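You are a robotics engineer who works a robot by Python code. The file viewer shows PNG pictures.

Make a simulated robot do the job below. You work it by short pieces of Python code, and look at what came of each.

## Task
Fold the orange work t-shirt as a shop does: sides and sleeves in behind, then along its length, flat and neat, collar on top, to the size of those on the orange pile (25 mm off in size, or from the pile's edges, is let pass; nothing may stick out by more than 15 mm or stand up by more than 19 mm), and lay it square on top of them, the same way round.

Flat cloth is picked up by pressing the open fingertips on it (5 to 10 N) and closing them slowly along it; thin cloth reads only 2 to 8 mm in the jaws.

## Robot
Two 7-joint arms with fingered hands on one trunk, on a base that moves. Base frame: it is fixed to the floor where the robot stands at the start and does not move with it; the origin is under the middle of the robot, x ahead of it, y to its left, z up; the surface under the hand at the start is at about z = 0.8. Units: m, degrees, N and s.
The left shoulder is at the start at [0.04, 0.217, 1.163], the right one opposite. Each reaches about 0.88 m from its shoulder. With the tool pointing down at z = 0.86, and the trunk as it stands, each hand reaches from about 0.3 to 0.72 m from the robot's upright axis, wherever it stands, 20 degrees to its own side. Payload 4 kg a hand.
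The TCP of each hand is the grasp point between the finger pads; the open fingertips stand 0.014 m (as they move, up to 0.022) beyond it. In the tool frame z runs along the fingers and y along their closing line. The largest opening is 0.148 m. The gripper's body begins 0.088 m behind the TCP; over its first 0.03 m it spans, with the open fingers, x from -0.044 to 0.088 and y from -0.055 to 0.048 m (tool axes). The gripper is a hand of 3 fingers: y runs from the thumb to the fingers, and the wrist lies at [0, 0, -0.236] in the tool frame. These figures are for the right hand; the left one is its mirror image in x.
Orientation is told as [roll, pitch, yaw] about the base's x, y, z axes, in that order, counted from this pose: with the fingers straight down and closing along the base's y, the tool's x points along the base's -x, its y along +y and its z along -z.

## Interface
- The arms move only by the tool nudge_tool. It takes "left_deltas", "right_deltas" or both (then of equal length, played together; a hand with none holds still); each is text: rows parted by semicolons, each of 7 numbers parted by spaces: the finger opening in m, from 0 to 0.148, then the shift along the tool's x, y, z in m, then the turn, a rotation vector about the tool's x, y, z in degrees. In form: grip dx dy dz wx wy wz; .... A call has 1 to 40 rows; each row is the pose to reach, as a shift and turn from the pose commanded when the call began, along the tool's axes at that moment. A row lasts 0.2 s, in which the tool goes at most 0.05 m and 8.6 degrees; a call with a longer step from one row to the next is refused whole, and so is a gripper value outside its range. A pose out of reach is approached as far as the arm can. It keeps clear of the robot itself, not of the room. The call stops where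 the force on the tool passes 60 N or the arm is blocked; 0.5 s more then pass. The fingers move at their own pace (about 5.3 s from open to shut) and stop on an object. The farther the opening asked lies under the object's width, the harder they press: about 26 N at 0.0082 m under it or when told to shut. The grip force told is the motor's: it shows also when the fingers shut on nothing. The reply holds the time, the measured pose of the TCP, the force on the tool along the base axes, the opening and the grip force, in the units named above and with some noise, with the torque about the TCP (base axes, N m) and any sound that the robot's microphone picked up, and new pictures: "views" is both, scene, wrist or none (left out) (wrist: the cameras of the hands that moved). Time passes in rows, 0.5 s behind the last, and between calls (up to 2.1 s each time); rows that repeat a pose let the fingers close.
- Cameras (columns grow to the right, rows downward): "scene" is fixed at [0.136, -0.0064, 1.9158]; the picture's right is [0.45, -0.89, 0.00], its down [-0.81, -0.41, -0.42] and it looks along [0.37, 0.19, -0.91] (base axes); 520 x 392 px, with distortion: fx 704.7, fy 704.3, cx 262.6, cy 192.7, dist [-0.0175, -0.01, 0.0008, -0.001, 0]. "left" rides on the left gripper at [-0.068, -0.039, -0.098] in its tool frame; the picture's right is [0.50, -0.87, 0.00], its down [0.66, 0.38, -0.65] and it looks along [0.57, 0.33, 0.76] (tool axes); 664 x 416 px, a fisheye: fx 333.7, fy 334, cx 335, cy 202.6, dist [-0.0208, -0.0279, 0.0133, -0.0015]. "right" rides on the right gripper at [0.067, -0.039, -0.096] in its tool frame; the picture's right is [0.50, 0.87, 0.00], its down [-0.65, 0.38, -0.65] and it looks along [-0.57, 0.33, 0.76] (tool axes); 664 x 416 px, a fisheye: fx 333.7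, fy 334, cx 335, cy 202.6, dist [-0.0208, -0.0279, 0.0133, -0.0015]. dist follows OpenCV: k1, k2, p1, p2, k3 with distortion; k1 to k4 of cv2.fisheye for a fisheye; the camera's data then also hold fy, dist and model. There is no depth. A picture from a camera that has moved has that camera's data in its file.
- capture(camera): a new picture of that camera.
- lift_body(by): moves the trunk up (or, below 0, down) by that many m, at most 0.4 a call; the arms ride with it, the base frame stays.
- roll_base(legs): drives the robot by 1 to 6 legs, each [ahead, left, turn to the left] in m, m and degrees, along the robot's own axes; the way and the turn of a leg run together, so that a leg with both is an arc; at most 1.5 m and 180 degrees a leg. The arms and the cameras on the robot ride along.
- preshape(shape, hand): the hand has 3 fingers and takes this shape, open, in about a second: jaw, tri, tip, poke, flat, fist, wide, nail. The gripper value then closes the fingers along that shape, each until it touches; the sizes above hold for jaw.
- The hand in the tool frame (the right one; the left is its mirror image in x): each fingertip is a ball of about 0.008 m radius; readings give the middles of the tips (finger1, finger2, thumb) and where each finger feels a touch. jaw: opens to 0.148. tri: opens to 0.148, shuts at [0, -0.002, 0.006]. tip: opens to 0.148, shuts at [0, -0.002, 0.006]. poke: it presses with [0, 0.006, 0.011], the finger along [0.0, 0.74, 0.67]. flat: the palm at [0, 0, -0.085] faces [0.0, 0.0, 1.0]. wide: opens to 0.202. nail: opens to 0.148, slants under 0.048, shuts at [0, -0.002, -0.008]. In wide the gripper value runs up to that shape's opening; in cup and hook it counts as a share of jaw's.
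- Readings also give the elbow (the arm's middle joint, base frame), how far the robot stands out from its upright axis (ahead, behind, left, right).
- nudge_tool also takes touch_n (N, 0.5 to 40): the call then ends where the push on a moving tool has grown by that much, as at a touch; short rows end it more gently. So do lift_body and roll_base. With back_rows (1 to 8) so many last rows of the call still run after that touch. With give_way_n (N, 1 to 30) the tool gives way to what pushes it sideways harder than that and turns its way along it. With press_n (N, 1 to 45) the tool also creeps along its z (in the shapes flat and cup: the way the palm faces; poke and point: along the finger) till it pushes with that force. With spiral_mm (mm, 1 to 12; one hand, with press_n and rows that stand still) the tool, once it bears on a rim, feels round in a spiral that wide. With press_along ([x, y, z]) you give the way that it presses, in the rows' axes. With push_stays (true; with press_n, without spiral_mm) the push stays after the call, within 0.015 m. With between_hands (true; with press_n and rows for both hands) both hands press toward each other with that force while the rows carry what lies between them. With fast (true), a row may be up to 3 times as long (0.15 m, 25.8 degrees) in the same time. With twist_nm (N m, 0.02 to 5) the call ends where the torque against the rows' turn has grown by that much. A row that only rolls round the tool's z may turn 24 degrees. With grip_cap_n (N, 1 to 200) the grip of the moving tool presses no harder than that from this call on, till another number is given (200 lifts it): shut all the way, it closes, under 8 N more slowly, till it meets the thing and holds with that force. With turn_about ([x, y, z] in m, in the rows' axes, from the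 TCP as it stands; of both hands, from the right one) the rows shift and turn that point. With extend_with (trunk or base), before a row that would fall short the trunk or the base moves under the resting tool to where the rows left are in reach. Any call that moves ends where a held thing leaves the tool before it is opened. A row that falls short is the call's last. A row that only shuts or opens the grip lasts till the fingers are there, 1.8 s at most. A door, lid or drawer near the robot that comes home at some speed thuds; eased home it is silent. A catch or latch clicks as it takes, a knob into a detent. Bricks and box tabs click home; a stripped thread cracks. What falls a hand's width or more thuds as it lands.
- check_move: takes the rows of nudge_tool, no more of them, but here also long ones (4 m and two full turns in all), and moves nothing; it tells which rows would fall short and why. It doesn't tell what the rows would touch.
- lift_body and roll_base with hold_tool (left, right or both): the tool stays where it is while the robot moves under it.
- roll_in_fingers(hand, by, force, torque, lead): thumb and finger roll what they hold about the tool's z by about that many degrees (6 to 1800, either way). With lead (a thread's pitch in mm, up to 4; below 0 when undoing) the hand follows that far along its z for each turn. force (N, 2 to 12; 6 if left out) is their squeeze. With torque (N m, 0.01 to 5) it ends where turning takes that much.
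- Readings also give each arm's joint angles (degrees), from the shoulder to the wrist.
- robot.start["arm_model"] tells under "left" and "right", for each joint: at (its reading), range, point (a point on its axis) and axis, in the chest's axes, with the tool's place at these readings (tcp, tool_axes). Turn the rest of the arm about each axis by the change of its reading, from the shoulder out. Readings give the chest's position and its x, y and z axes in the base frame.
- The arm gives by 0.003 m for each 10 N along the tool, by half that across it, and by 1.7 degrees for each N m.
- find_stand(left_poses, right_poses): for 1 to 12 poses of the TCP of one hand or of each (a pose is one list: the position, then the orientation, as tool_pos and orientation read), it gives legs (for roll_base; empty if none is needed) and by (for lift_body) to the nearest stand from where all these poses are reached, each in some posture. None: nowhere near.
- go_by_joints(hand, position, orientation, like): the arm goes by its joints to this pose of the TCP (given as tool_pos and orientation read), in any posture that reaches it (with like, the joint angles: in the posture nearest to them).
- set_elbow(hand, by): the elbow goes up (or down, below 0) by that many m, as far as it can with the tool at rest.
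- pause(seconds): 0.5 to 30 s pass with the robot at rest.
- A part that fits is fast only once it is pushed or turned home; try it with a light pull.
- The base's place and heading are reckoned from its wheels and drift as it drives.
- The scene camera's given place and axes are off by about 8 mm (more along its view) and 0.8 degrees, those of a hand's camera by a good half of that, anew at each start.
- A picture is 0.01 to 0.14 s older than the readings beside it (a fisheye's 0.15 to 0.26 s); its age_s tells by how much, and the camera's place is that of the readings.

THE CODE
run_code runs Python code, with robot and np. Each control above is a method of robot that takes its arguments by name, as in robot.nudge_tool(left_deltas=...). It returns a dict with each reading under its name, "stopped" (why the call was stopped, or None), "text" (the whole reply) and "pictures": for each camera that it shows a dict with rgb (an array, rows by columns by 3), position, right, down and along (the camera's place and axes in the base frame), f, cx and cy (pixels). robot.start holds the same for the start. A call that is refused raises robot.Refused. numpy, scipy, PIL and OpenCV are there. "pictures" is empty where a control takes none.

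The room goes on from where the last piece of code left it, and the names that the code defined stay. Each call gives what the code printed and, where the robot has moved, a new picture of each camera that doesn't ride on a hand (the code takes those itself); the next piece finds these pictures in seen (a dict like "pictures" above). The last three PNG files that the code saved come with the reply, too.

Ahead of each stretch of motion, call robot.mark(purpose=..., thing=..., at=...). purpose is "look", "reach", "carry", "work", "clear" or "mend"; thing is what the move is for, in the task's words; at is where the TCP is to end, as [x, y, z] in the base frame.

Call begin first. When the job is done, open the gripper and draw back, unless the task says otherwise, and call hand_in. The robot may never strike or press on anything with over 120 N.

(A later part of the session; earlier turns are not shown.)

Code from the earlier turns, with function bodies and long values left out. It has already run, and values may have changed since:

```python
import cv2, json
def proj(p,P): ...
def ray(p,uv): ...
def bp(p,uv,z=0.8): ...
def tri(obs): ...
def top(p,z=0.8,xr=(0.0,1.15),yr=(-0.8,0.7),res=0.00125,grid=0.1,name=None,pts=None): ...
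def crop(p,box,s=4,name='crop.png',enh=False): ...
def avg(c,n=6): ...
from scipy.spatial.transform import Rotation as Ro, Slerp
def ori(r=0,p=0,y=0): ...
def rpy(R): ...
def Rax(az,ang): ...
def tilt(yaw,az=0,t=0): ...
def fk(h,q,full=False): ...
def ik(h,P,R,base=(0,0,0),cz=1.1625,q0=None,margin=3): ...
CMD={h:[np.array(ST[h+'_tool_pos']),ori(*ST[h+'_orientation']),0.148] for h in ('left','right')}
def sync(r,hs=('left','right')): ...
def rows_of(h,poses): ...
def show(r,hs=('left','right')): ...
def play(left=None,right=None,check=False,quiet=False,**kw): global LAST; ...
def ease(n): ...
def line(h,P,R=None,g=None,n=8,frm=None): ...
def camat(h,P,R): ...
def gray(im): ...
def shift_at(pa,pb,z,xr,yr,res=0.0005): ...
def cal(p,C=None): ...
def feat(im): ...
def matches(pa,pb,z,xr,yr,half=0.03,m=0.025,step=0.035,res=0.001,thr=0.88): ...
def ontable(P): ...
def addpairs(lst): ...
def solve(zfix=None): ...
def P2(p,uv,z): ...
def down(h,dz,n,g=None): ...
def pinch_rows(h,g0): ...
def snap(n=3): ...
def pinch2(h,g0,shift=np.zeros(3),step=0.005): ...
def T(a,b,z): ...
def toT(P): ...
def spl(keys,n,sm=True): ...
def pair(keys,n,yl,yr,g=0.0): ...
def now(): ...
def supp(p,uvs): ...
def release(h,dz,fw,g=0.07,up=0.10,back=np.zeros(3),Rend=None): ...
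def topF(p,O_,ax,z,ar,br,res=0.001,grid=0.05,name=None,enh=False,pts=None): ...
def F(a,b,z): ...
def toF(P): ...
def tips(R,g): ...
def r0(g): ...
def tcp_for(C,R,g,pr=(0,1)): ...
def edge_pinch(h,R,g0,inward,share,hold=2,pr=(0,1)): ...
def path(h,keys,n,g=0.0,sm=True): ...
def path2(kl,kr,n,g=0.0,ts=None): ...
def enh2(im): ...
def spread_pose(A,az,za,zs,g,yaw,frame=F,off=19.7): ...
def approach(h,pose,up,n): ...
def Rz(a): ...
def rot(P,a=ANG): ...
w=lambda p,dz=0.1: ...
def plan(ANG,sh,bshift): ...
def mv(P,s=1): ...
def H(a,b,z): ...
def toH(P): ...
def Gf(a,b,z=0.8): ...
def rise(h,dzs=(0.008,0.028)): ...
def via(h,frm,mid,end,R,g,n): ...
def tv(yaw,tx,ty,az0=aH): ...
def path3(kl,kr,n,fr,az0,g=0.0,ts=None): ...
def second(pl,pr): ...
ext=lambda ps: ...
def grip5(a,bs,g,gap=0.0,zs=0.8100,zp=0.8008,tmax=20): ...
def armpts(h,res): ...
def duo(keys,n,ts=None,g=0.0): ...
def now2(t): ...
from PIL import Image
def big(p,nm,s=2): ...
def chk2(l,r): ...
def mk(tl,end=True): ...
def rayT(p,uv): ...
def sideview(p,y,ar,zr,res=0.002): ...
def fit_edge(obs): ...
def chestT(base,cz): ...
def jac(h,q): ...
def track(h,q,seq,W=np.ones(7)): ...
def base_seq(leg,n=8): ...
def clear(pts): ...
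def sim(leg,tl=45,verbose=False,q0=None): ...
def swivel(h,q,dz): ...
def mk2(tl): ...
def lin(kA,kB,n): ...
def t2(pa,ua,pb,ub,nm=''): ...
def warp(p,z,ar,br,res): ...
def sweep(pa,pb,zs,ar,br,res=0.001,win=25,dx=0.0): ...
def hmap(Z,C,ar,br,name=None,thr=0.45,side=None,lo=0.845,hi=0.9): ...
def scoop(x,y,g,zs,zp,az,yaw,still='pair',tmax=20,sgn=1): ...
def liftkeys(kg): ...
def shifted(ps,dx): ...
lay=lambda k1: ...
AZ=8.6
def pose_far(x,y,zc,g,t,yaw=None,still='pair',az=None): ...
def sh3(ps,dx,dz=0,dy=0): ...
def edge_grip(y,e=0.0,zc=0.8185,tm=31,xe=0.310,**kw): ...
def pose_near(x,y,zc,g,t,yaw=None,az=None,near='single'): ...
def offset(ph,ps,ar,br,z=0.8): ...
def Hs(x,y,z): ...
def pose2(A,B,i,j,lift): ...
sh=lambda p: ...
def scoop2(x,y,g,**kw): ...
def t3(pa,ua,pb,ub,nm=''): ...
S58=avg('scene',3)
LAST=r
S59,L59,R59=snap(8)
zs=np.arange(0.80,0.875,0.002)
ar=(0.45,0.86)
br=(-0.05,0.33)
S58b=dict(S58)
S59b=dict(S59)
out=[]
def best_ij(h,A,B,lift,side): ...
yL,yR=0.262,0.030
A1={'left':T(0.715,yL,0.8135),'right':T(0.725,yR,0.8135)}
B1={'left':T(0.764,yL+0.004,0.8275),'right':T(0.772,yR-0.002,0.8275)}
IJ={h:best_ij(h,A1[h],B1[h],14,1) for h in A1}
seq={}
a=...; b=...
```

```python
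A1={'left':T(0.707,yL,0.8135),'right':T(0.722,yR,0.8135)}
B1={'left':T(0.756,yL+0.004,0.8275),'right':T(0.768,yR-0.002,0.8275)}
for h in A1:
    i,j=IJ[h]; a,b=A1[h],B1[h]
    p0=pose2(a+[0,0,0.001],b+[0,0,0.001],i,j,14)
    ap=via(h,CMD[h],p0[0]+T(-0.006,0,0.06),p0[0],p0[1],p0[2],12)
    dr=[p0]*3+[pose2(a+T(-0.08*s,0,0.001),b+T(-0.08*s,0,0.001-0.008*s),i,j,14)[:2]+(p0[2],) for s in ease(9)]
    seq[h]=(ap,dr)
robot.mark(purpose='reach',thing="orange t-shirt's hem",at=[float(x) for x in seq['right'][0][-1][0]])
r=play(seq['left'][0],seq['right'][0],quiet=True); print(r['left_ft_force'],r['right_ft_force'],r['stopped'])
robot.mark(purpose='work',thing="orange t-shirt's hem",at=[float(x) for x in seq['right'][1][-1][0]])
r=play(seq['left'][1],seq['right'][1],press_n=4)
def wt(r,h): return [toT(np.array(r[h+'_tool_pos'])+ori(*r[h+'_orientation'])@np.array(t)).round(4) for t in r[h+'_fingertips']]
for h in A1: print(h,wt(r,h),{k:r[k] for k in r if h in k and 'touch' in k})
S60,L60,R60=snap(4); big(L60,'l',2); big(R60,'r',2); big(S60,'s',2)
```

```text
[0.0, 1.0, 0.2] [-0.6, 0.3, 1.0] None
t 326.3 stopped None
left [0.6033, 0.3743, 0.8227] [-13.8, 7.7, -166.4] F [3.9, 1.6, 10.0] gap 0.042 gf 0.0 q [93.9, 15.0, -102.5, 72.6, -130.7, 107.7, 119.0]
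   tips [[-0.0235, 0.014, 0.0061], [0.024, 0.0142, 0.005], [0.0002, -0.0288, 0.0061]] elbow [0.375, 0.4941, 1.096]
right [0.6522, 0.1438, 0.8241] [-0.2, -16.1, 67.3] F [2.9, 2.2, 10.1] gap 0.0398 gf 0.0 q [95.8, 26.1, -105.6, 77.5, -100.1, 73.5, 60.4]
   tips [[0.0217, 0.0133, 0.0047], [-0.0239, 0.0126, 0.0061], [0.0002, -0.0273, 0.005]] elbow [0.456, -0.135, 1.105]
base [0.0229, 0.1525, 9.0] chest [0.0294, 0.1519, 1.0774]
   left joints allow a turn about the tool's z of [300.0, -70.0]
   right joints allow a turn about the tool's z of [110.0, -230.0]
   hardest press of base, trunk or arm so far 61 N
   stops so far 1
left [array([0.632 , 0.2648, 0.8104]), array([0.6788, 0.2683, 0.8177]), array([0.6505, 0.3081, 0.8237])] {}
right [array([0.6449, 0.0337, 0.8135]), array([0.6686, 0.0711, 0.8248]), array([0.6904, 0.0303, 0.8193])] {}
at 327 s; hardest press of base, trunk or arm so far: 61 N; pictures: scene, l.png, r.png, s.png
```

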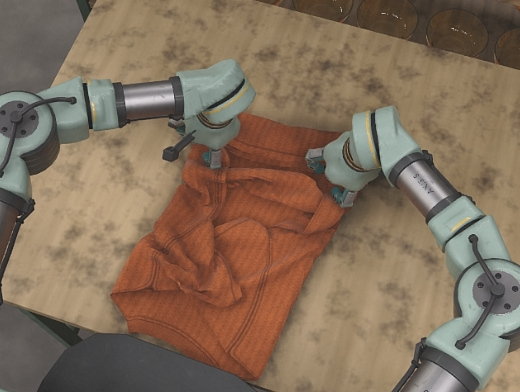

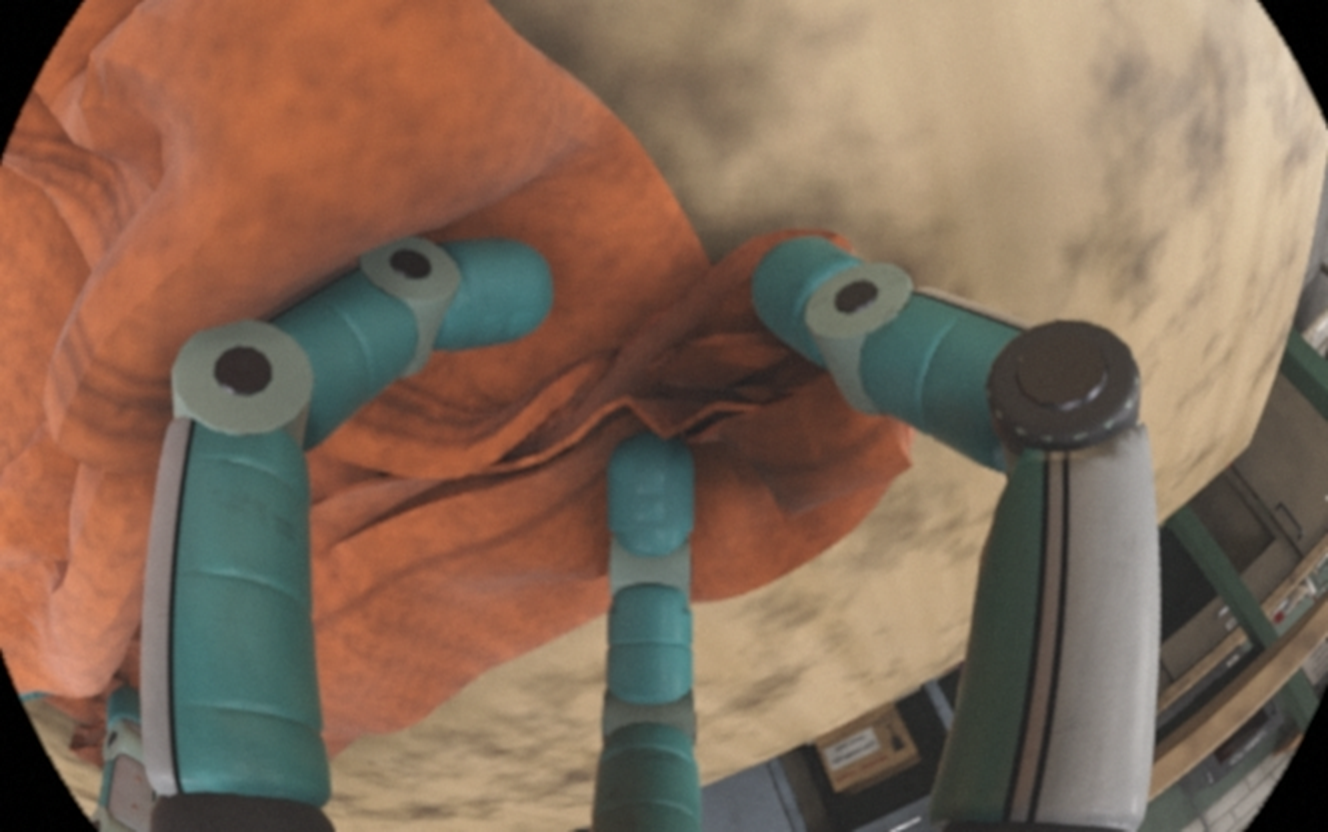

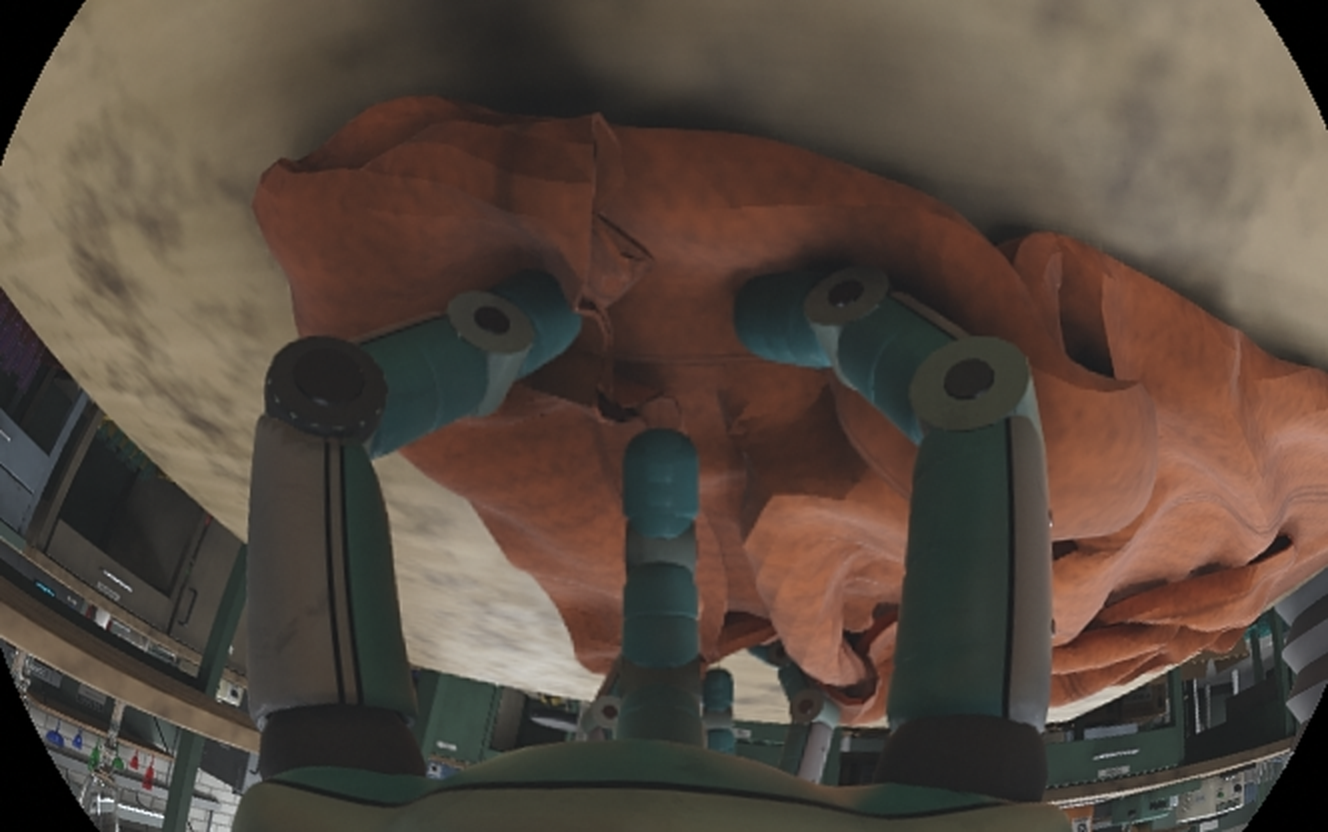

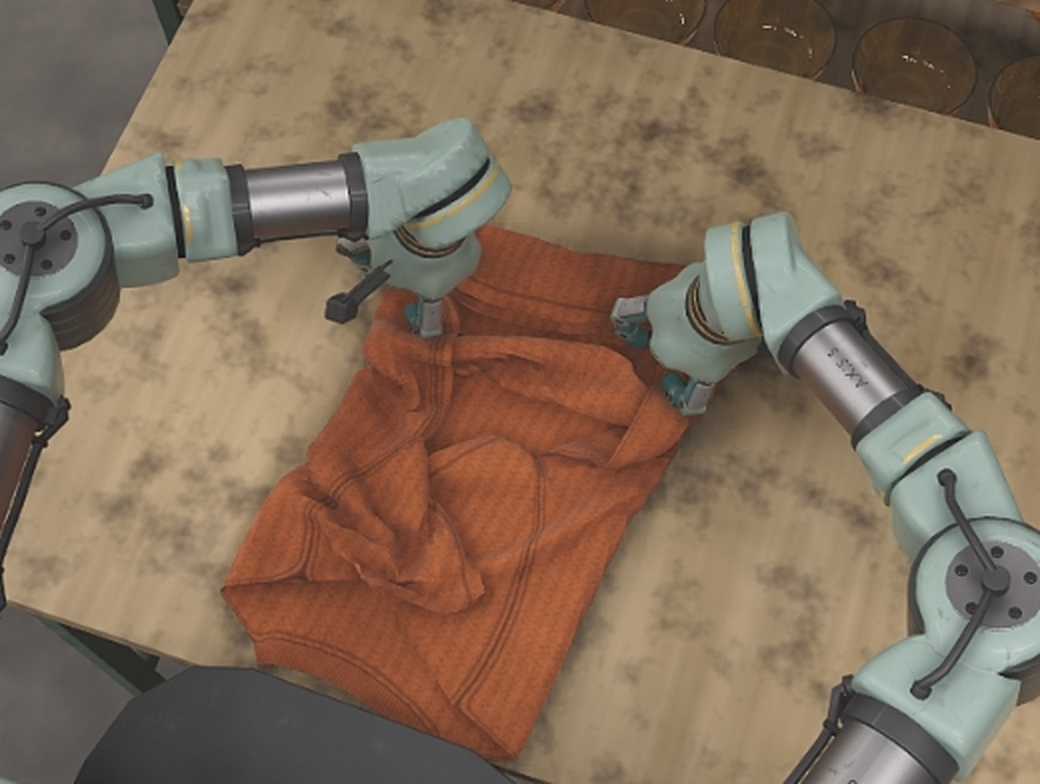

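```python
r=LAST; seq={}
for h in A1:
    i,j=IJ[h]; w=wt(r,h); a=T(*w[i]); b=T(*w[j]); a[2]+=0.001; u=b-a; u[2]=0; d0=np.linalg.norm(u); u=T(1,0.02 if h=='left' else -0.02,0); u/=np.linalg.norm(u); u0=(b-a)*[1,1,0]/d0
    out=[]
    for k,d in enumerate(np.linspace(d0,0.141,23)[1:]):
        out.append(pose2(a,a+u0*d0+u*(d-d0)+[0,0,0.006],i,j,14))
    seq[h]=out
print(chk2(seq['left'],seq['right']))
robot.mark(purpose='work',thing="orange t-shirt's hem",at=[float(x) for x in seq['right'][-1][0]])
r=play(seq['left'],seq['right'],press_n=5)
for h in A1: print(h,wt(r,h))
S61,L61,R61=snap(4); big(L61,'l',2); big(R61,'r',2); big(S61,'s',2)
```

```text
left hand would fall short: row 1, 2, 8, 9, 10, 11 (row 1: joint 4, 5, 7 at its end (1 is at the shoulder); short by 0.009 m and 65.0 degrees; another posture of the arm reaches the last pose; with extend_with the robot looks for a place from which the rows are in reach)
Traceback (most recent call last):
  File "code122", line 10, in <module>
    r=play(seq['left'],seq['right'],press_n=5)
  File "code4", line 58, in play
    r=robot.nudge_tool(**a,**kw); LAST=r
Refused: row 1 steps farther than a row can; nothing moved
at 327 s; hardest press of base, trunk or arm so far: 61 N; pictures: scene
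```

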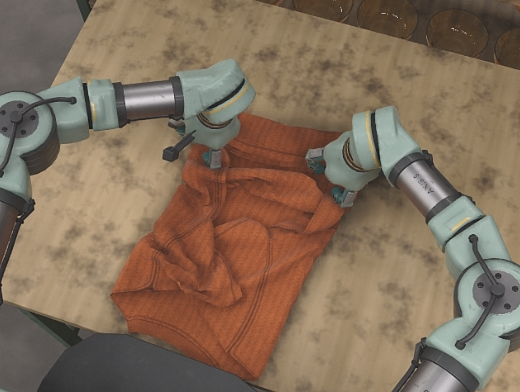

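```python
def wt(r,h):
    w=[toT(np.array(r[h+'_tool_pos'])+ori(*r[h+'_orientation'])@np.array(t)).round(4) for t in r[h+'_fingertips']]
    return [w[1],w[0],w[2]] if h=='left' else w
def go(l,r_,**kw):
    c=chk2(l,r_); assert c.strip()=='every row is in reach',c
    return play(l,r_,**kw)
r=LAST; seq={}
for h in A1:
    i,j=IJ[h]; w=wt(r,h); a=T(*w[i]); b=T(*w[j]); print(h,w[i],w[j]); a[2]+=0.001; u=b-a; u[2]=0; d0=np.linalg.norm(u); u=T(1,0.02 if h=='left' else -0.02,0); u/=np.linalg.norm(u); u0=(b-a)*[1,1,0]/d0
    seq[h]=[pose2(a,a+u0*d0+u*(d-d0)+[0,0,0.006],i,j,14) for d in np.linspace(d0,0.141,23)[1:]]
    print(np.degrees(Ro.from_matrix(seq[h][0][1]@CMD[h][1].T).magnitude()),seq[h][0][0]-CMD[h][0])
robot.mark(purpose='work',thing="orange t-shirt's hem",at=[float(x) for x in seq['right'][-1][0]])
r=go(seq['left'],seq['right'],press_n=5)
for h in A1: print(h,wt(r,h))
S61,L61,R61=snap(4); big(L61,'l',2); big(R61,'r',2); big(S61,'s',2)
```

```text
left [0.632  0.2648 0.8104] [0.6788 0.2683 0.8177]
1.3455667750022453 [0.0024168  0.00111271 0.00105756]
right [0.6449 0.0337 0.8135] [0.6904 0.0303 0.8193]
2.0321598208556746 [0.00293086 0.00161318 0.00266865]
t 332.0 stopped None
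left [0.6442, 0.4073, 0.8268] [-13.7, 1.4, -169.2] F [-0.9, 0.9, 4.7] gap 0.1462 gf 0.1 q [93.5, 8.6, -105.0, 47.1, -124.0, 108.5, 95.2]
   tips [[-0.0731, 0.0424, 0.0053], [0.071, 0.0413, 0.0056], [-0.0002, -0.0817, 0.0058]] elbow [0.387, 0.455, 1.093]
right [0.6957, 0.1762, 0.828] [5.6, -12.6, 65.9] F [-0.5, 0.7, 4.6] gap 0.1459 gf 0.1 q [93.6, 11.4, -105.6, 45.3, -91.6, 86.5, 37.5]
   tips [[0.0755, 0.0421, 0.0041], [-0.0712, 0.0413, 0.0063], [0.0001, -0.0812, 0.0062]] elbow [0.465, -0.042, 1.093]
base [0.0229, 0.1525, 9.0] chest [0.0302, 0.1522, 1.0773]
   left joints allow a turn about the tool's z of [270.0, -80.0]
   right joints allow a turn about the tool's z of [130.0, -200.0]
   hardest press of base, trunk or arm so far 61 N
   stops so far 1
left [array([0.7711, 0.269 , 0.8133]), array([0.6272, 0.2626, 0.8098]), array([0.6949, 0.3858, 0.8405])]
right [array([0.6389, 0.0299, 0.8116]), array([0.7172, 0.1504, 0.8413]), array([0.7834, 0.028 , 0.8142])]
at 333 s; hardest press of base, trunk or arm so far: 61 N; pictures: scene, l.png, r.png, s.png
```

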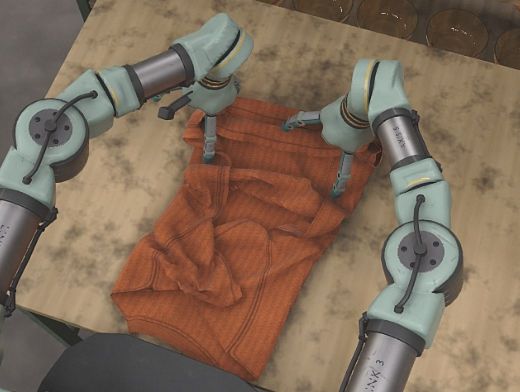

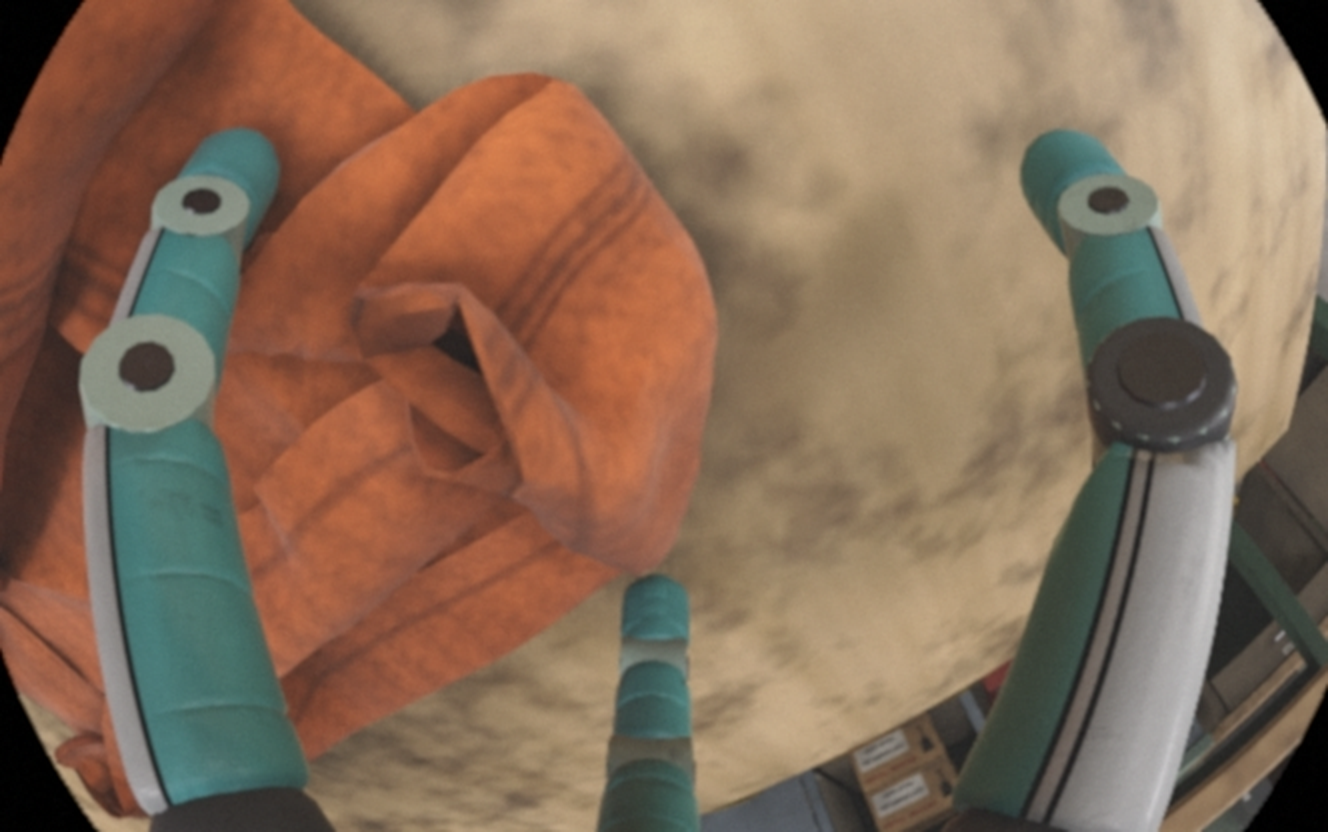

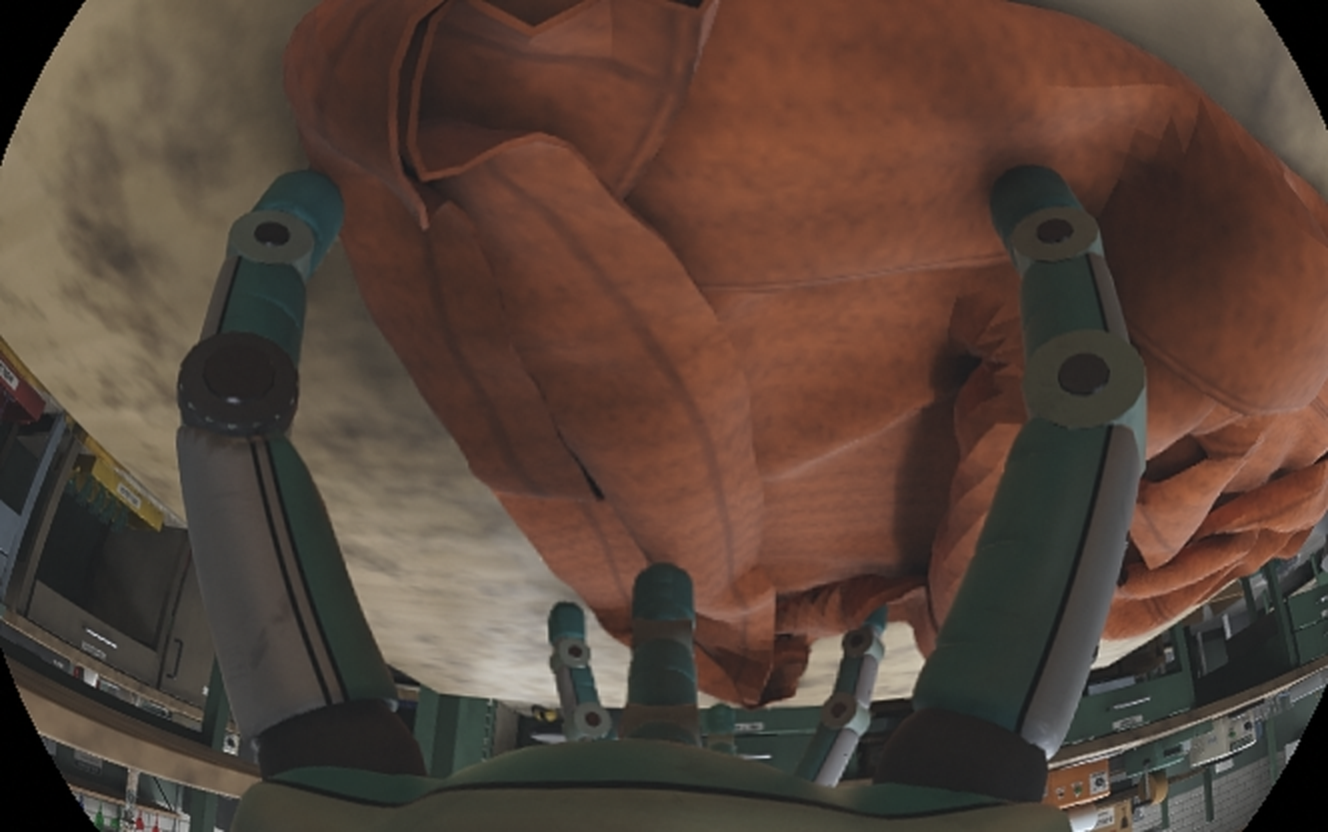

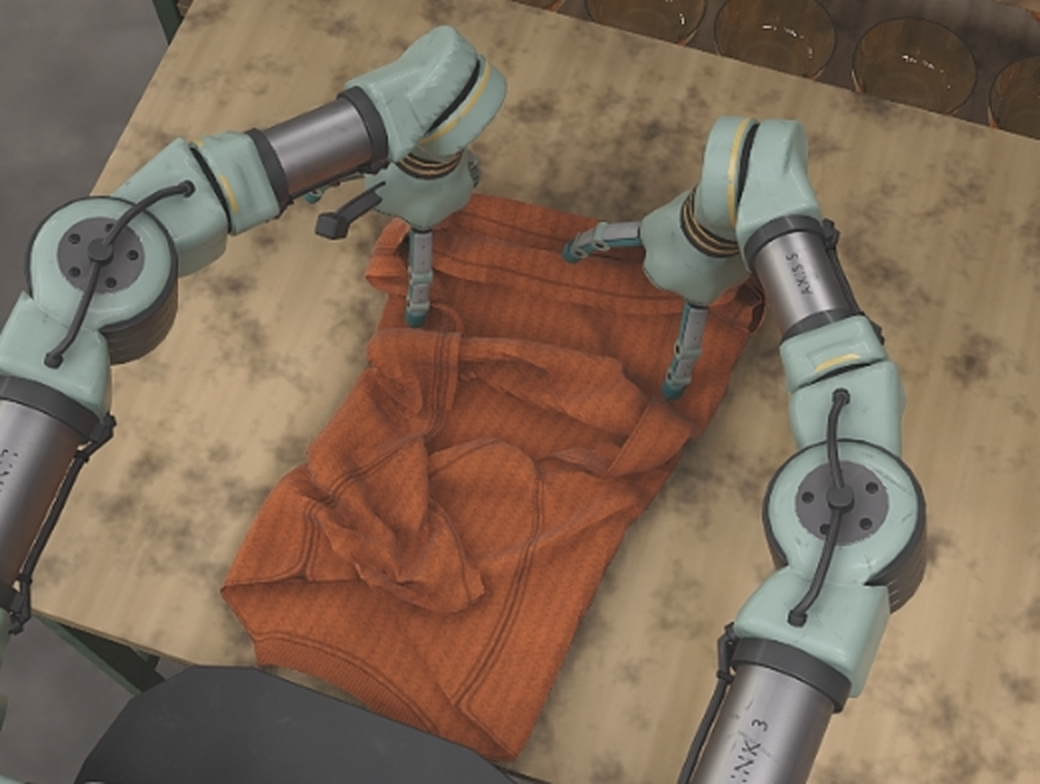

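```python
S61,L61,R61=snap(8)
crop(S61,(170,85,400,250),5,'c1.png',True)
a=topF(L61,(0,0),8.7,0.815,(0.55,0.85),(-0.07,0.35),0.0006,0.05,enh=True); b=topF(R61,(0,0),8.7,0.815,(0.55,0.85),(-0.07,0.35),0.0006,0.05,enh=True)
S61b=dict(S61); S61b['position']=S61['position']+T(-0.003,0.02,0); c=topF(S61b,(0,0),8.7,0.815,(0.55,0.85),(-0.07,0.35),0.0006,0.05,enh=True)
Image.fromarray(np.vstack([np.hstack([a,b]),np.hstack([c,c*0])])).save('tt.png')
```

```text
at 333 s; hardest press of base, trunk or arm so far: 61 N; pictures: c1.png, tt.png
```

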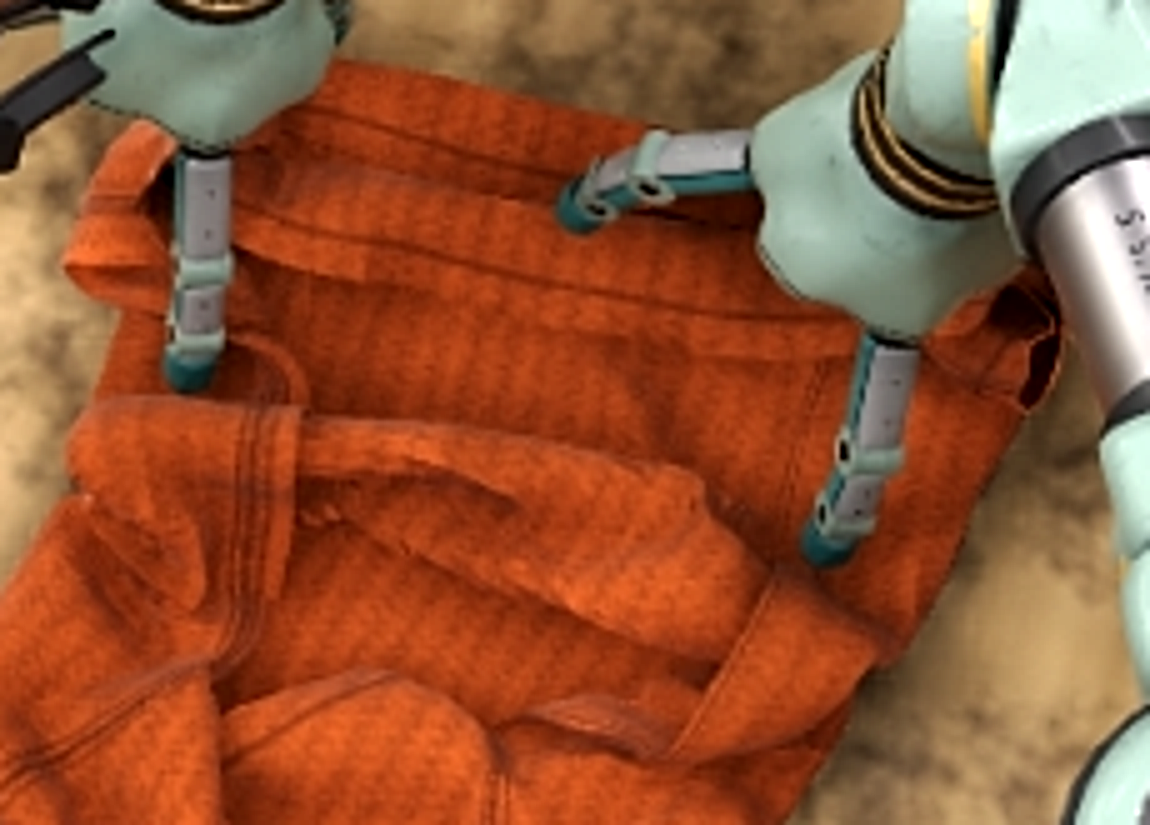

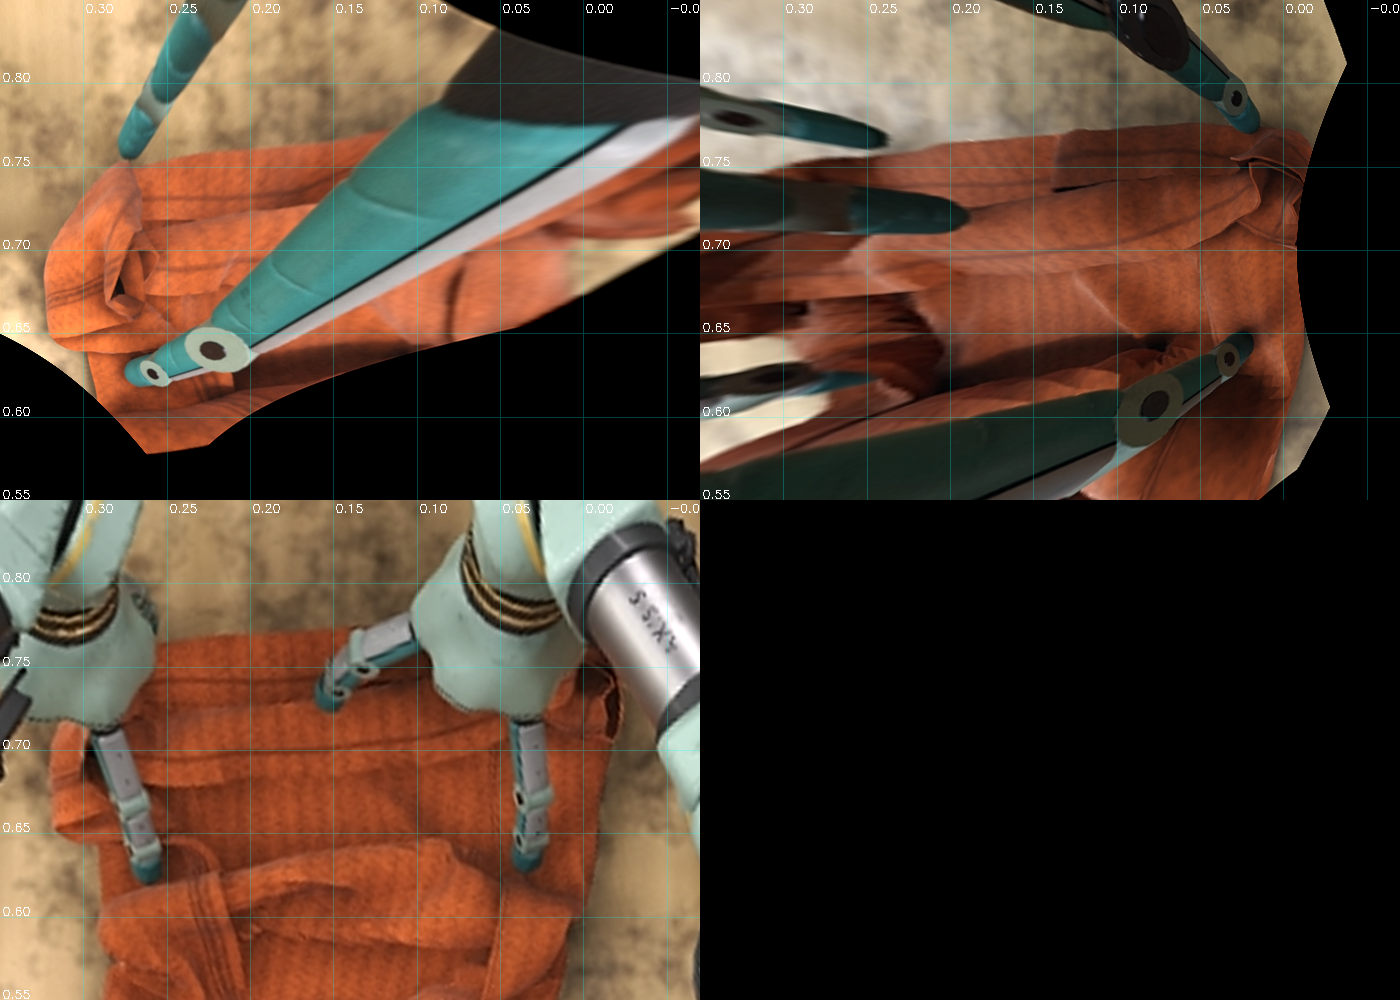

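```python
RL=tilt(AZ+150,AZ,0); RR=tilt(AZ+30,AZ,0); sq={}
for h,R,P in (('left',RL,T(0.60,0.258,0.905)),('right',RR,T(0.60,0.035,0.905))):
    P0,R0_,g0=CMD[h]; up=[(P0+[0,0,d],R0_,g0) for d in (0.008,0.028)]
    sq[h]=up+[(p,R_,max(0.09,g0-0.0056*(k+1))) for k,(p,R_,_) in enumerate(via(h,up[-1],(P0+P)/2+[0,0,0.032],P,R,0.09,10))]
robot.mark(purpose='reach',thing="orange t-shirt's hem half",at=[float(x) for x in sq['right'][-1][0]])
r=go(sq['left'],sq['right'],quiet=True)
S62,L62,R62=snap(6); big(L62,'l',2); big(R62,'r',2)
a=topF(L62,(0,0),8.7,0.815,(0.45,0.82),(-0.07,0.35),0.0006,0.05,enh=True); b=topF(R62,(0,0),8.7,0.815,(0.45,0.82),(-0.07,0.35),0.0006,0.05,enh=True); Image.fromarray(np.hstack([a,b])).save('tt.png')
```

```text
at 336 s; hardest press of base, trunk or arm so far: 61 N; pictures: scene, l.png, r.png, tt.png
```

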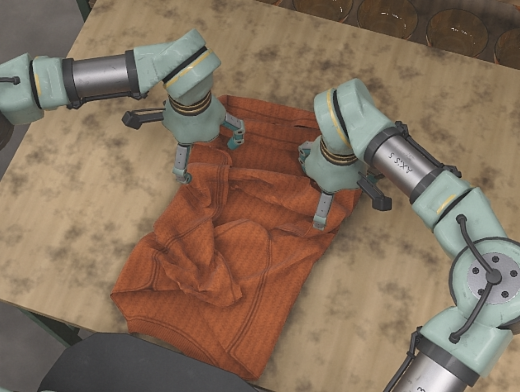

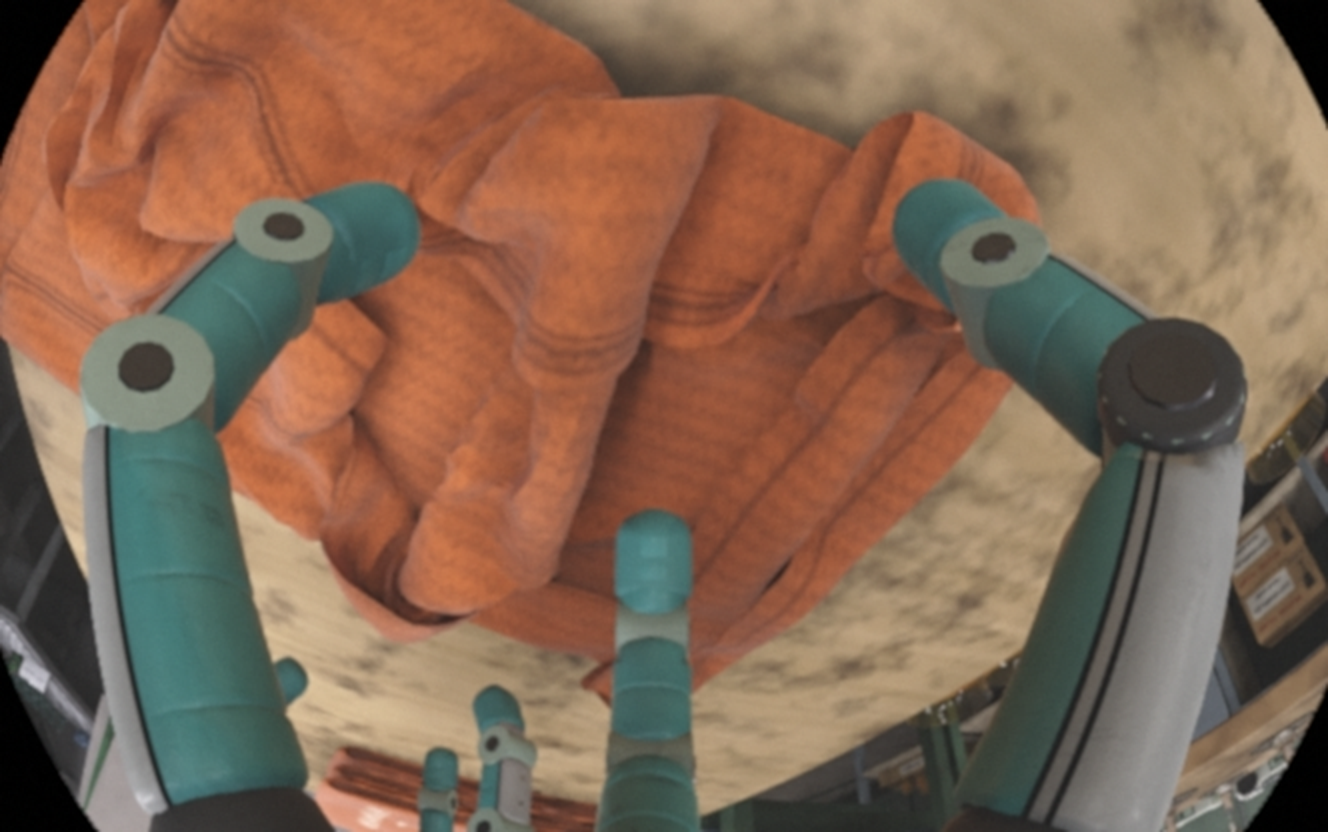

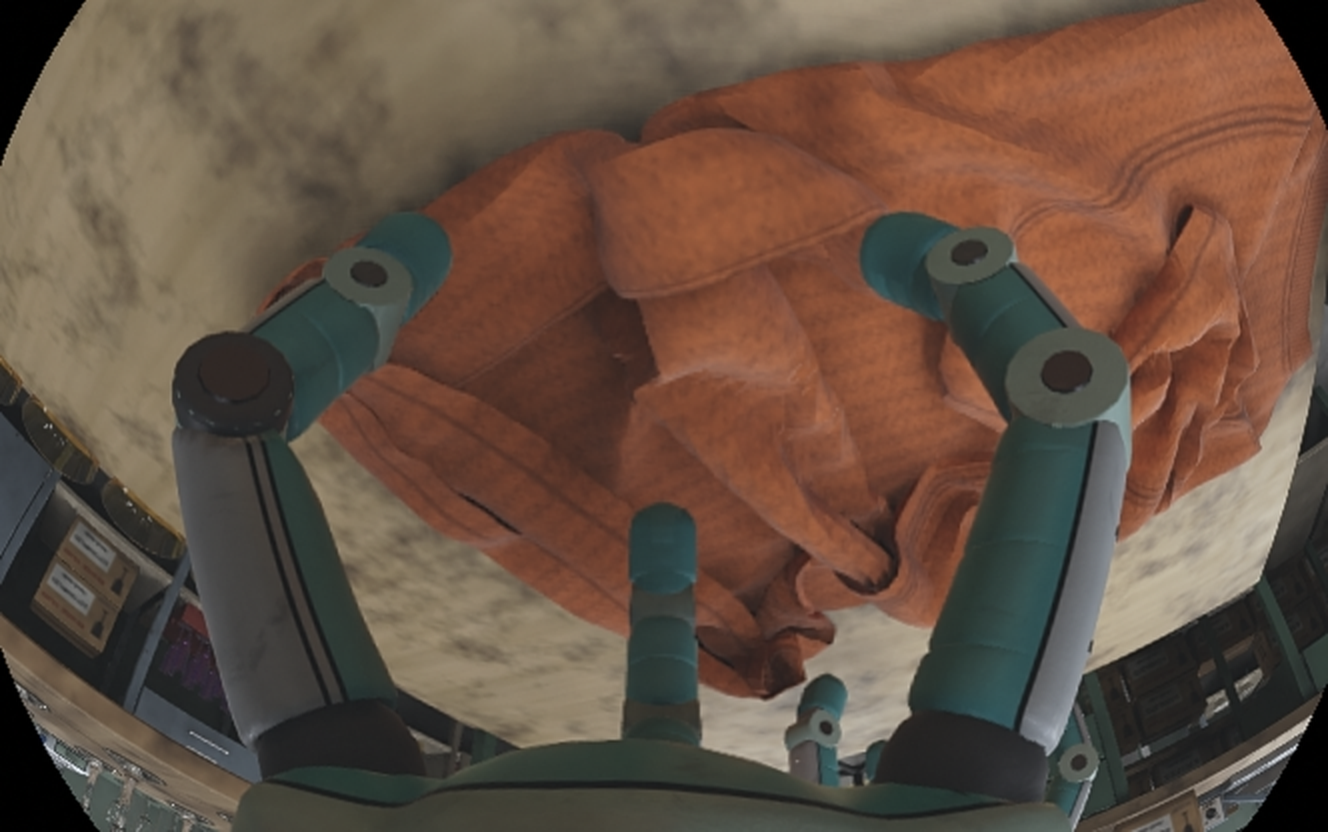

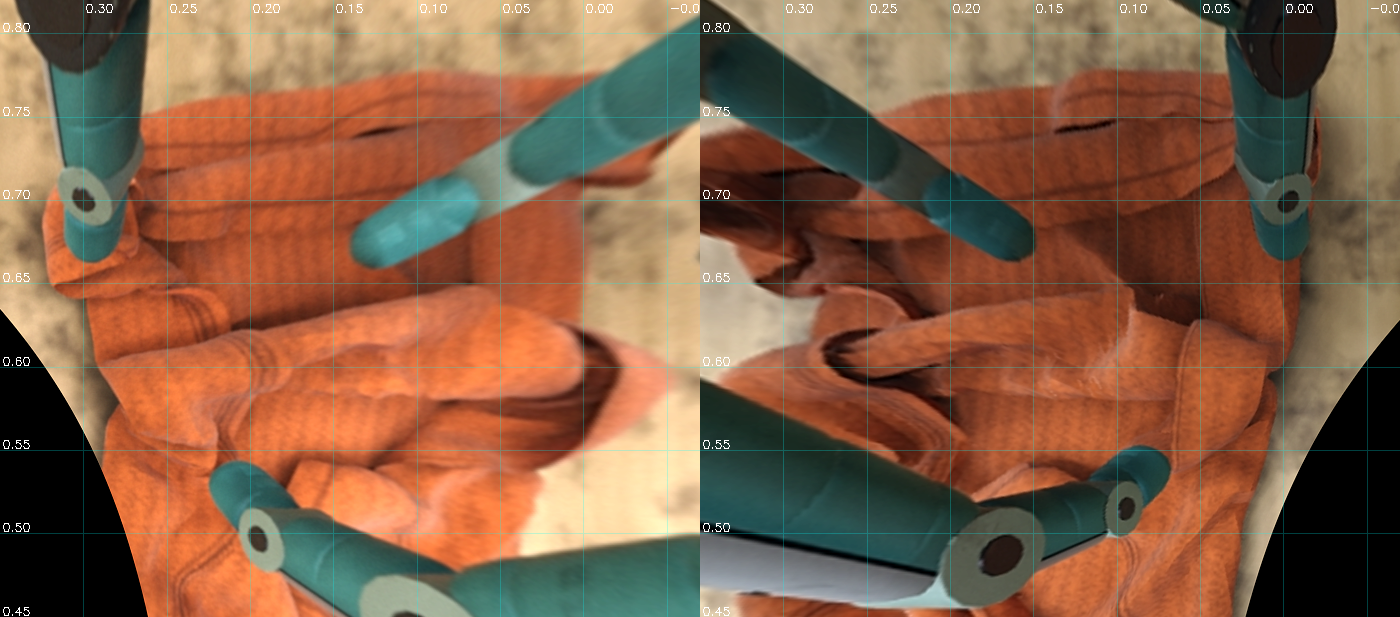

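```python
ll=line('left',T(0.678,0.275,0.895),tilt(AZ+150,AZ,6),0.07,7); rr=line('right',T(0.722,0.012,0.885),tilt(AZ+30,AZ,10),0.07,7)
robot.mark(purpose='reach',thing="orange t-shirt's hem corners",at=[float(x) for x in rr[-1][0]])
r=go(ll,rr,quiet=True)
S63,L63,R63=snap(8); big(L63,'l',2); big(R63,'r',2)
```

```text
at 338 s; hardest press of base, trunk or arm so far: 61 N; pictures: scene, l.png, r.png
```

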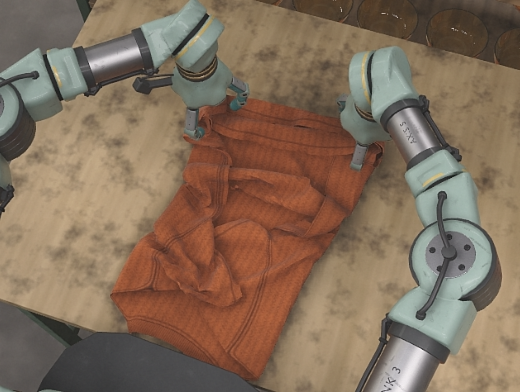

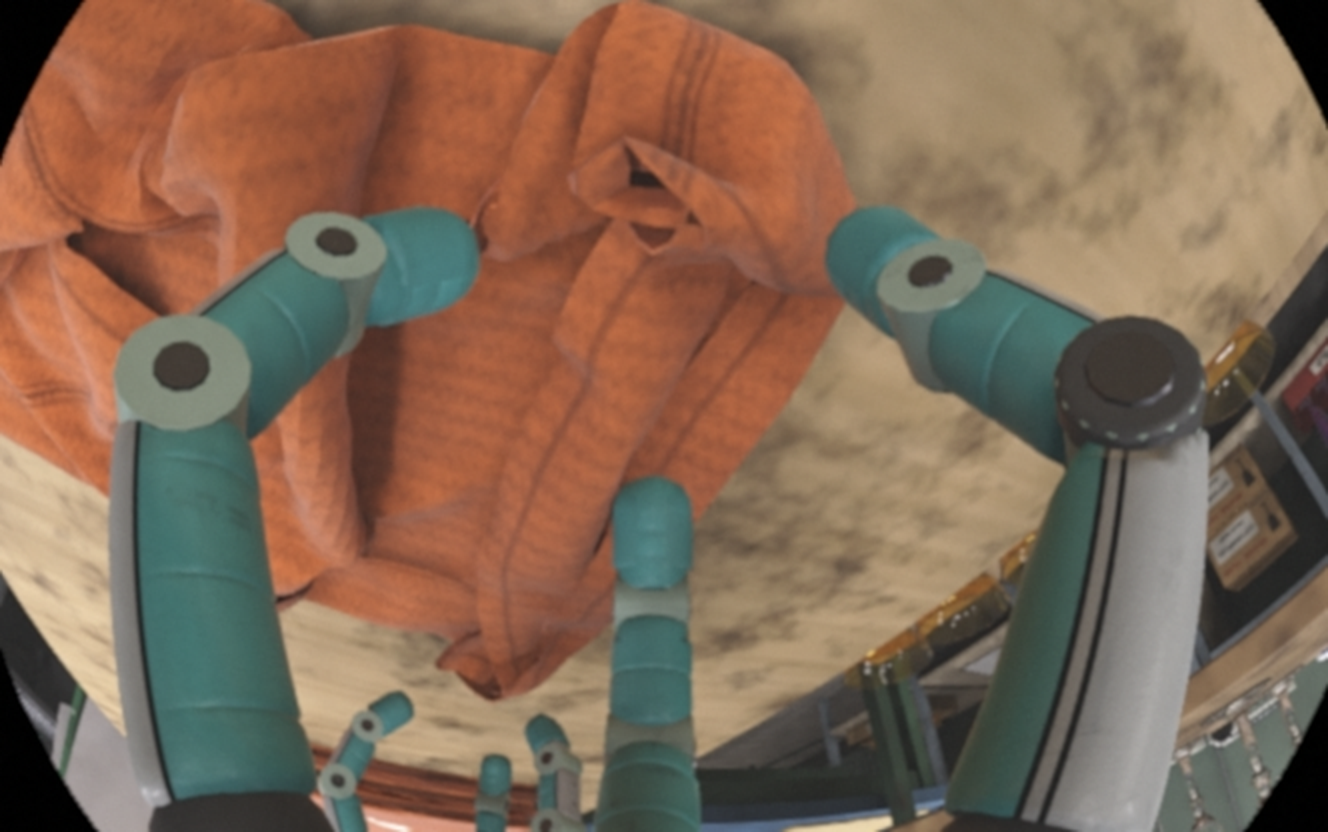

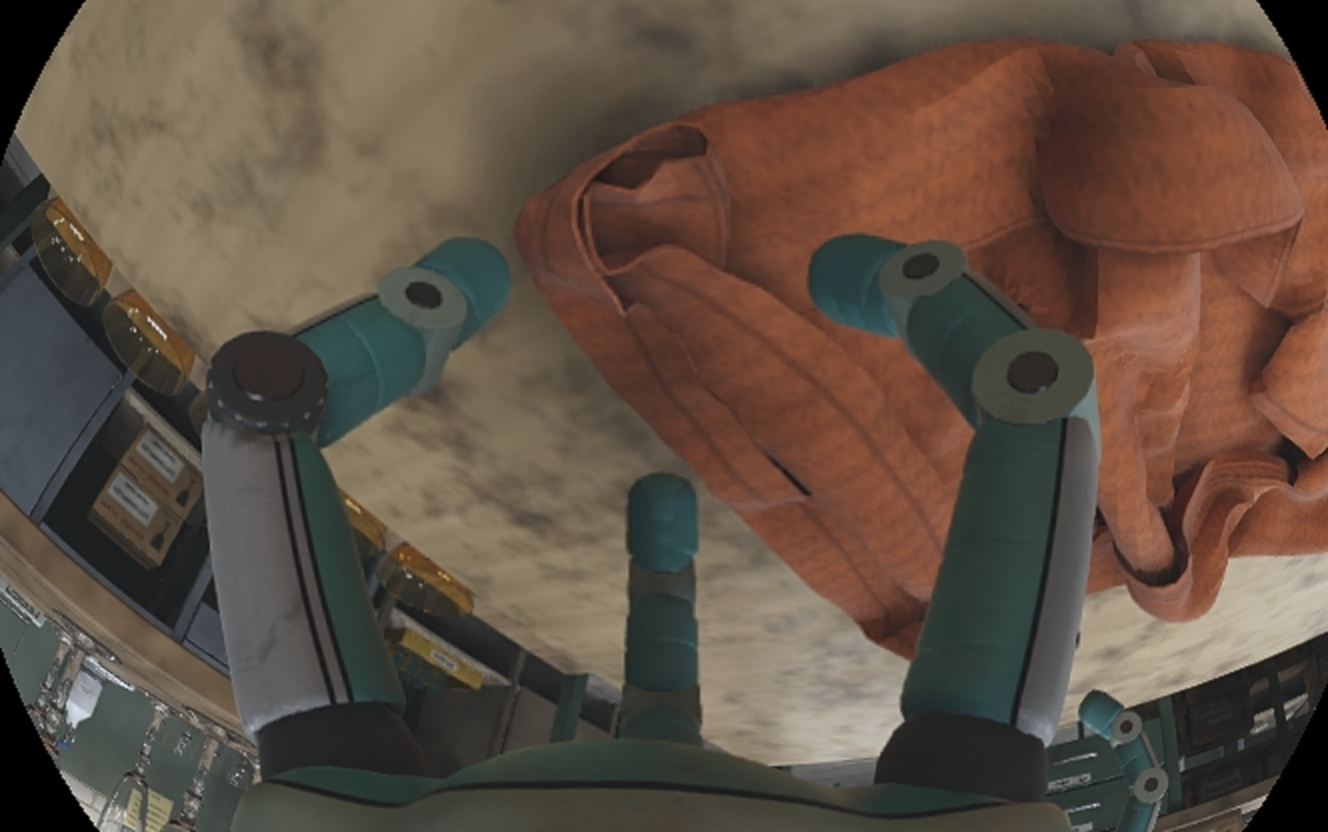

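```python
def gcrop(p,box,s,step=10):
    im=Image.fromarray(p['rgb']).crop(box); im=im.resize((im.size[0]*s,im.size[1]*s),Image.BICUBIC); a=np.asarray(im).astype(float); lo,hi=np.percentile(a,[0.5,99.7]); a=np.clip((a-lo)/(hi-lo)*255,0,255).astype(np.uint8).copy()
    for x in range(int(np.ceil(box[0]/step))*step,box[2],step):
        c=int((x-box[0]+.5)*s); cv2.line(a,(c,0),(c,6),(255,255,255),1); 
        if x%(2*step)==0: cv2.putText(a,str(x),(c-12,18),0,0.4,(255,255,255),1)
    for y in range(int(np.ceil(box[1]/step))*step,box[3],step):
        c=int((y-box[1]+.5)*s); cv2.line(a,(0,c),(6,c),(255,255,255),1)
        if y%(2*step)==0: cv2.putText(a,str(y),(8,c+4),0,0.4,(255,255,255),1)
    return a
def side(ims,name):
    H=max(i.shape[0] for i in ims); Image.fromarray(np.hstack([np.pad(i,((0,H-i.shape[0]),(0,4),(0,0))) for i in ims])).save(name)
side([gcrop(R63,(250,45,400,195),5),gcrop(R61,(135,0,385,170),3)],'c1.png')
side([gcrop(L63,(230,0,430,190),4),gcrop(L61,(110,30,370,300),3)],'c2.png')
```

```text
at 338 s; hardest press of base, trunk or arm so far: 61 N; pictures: c1.png, c2.png
```

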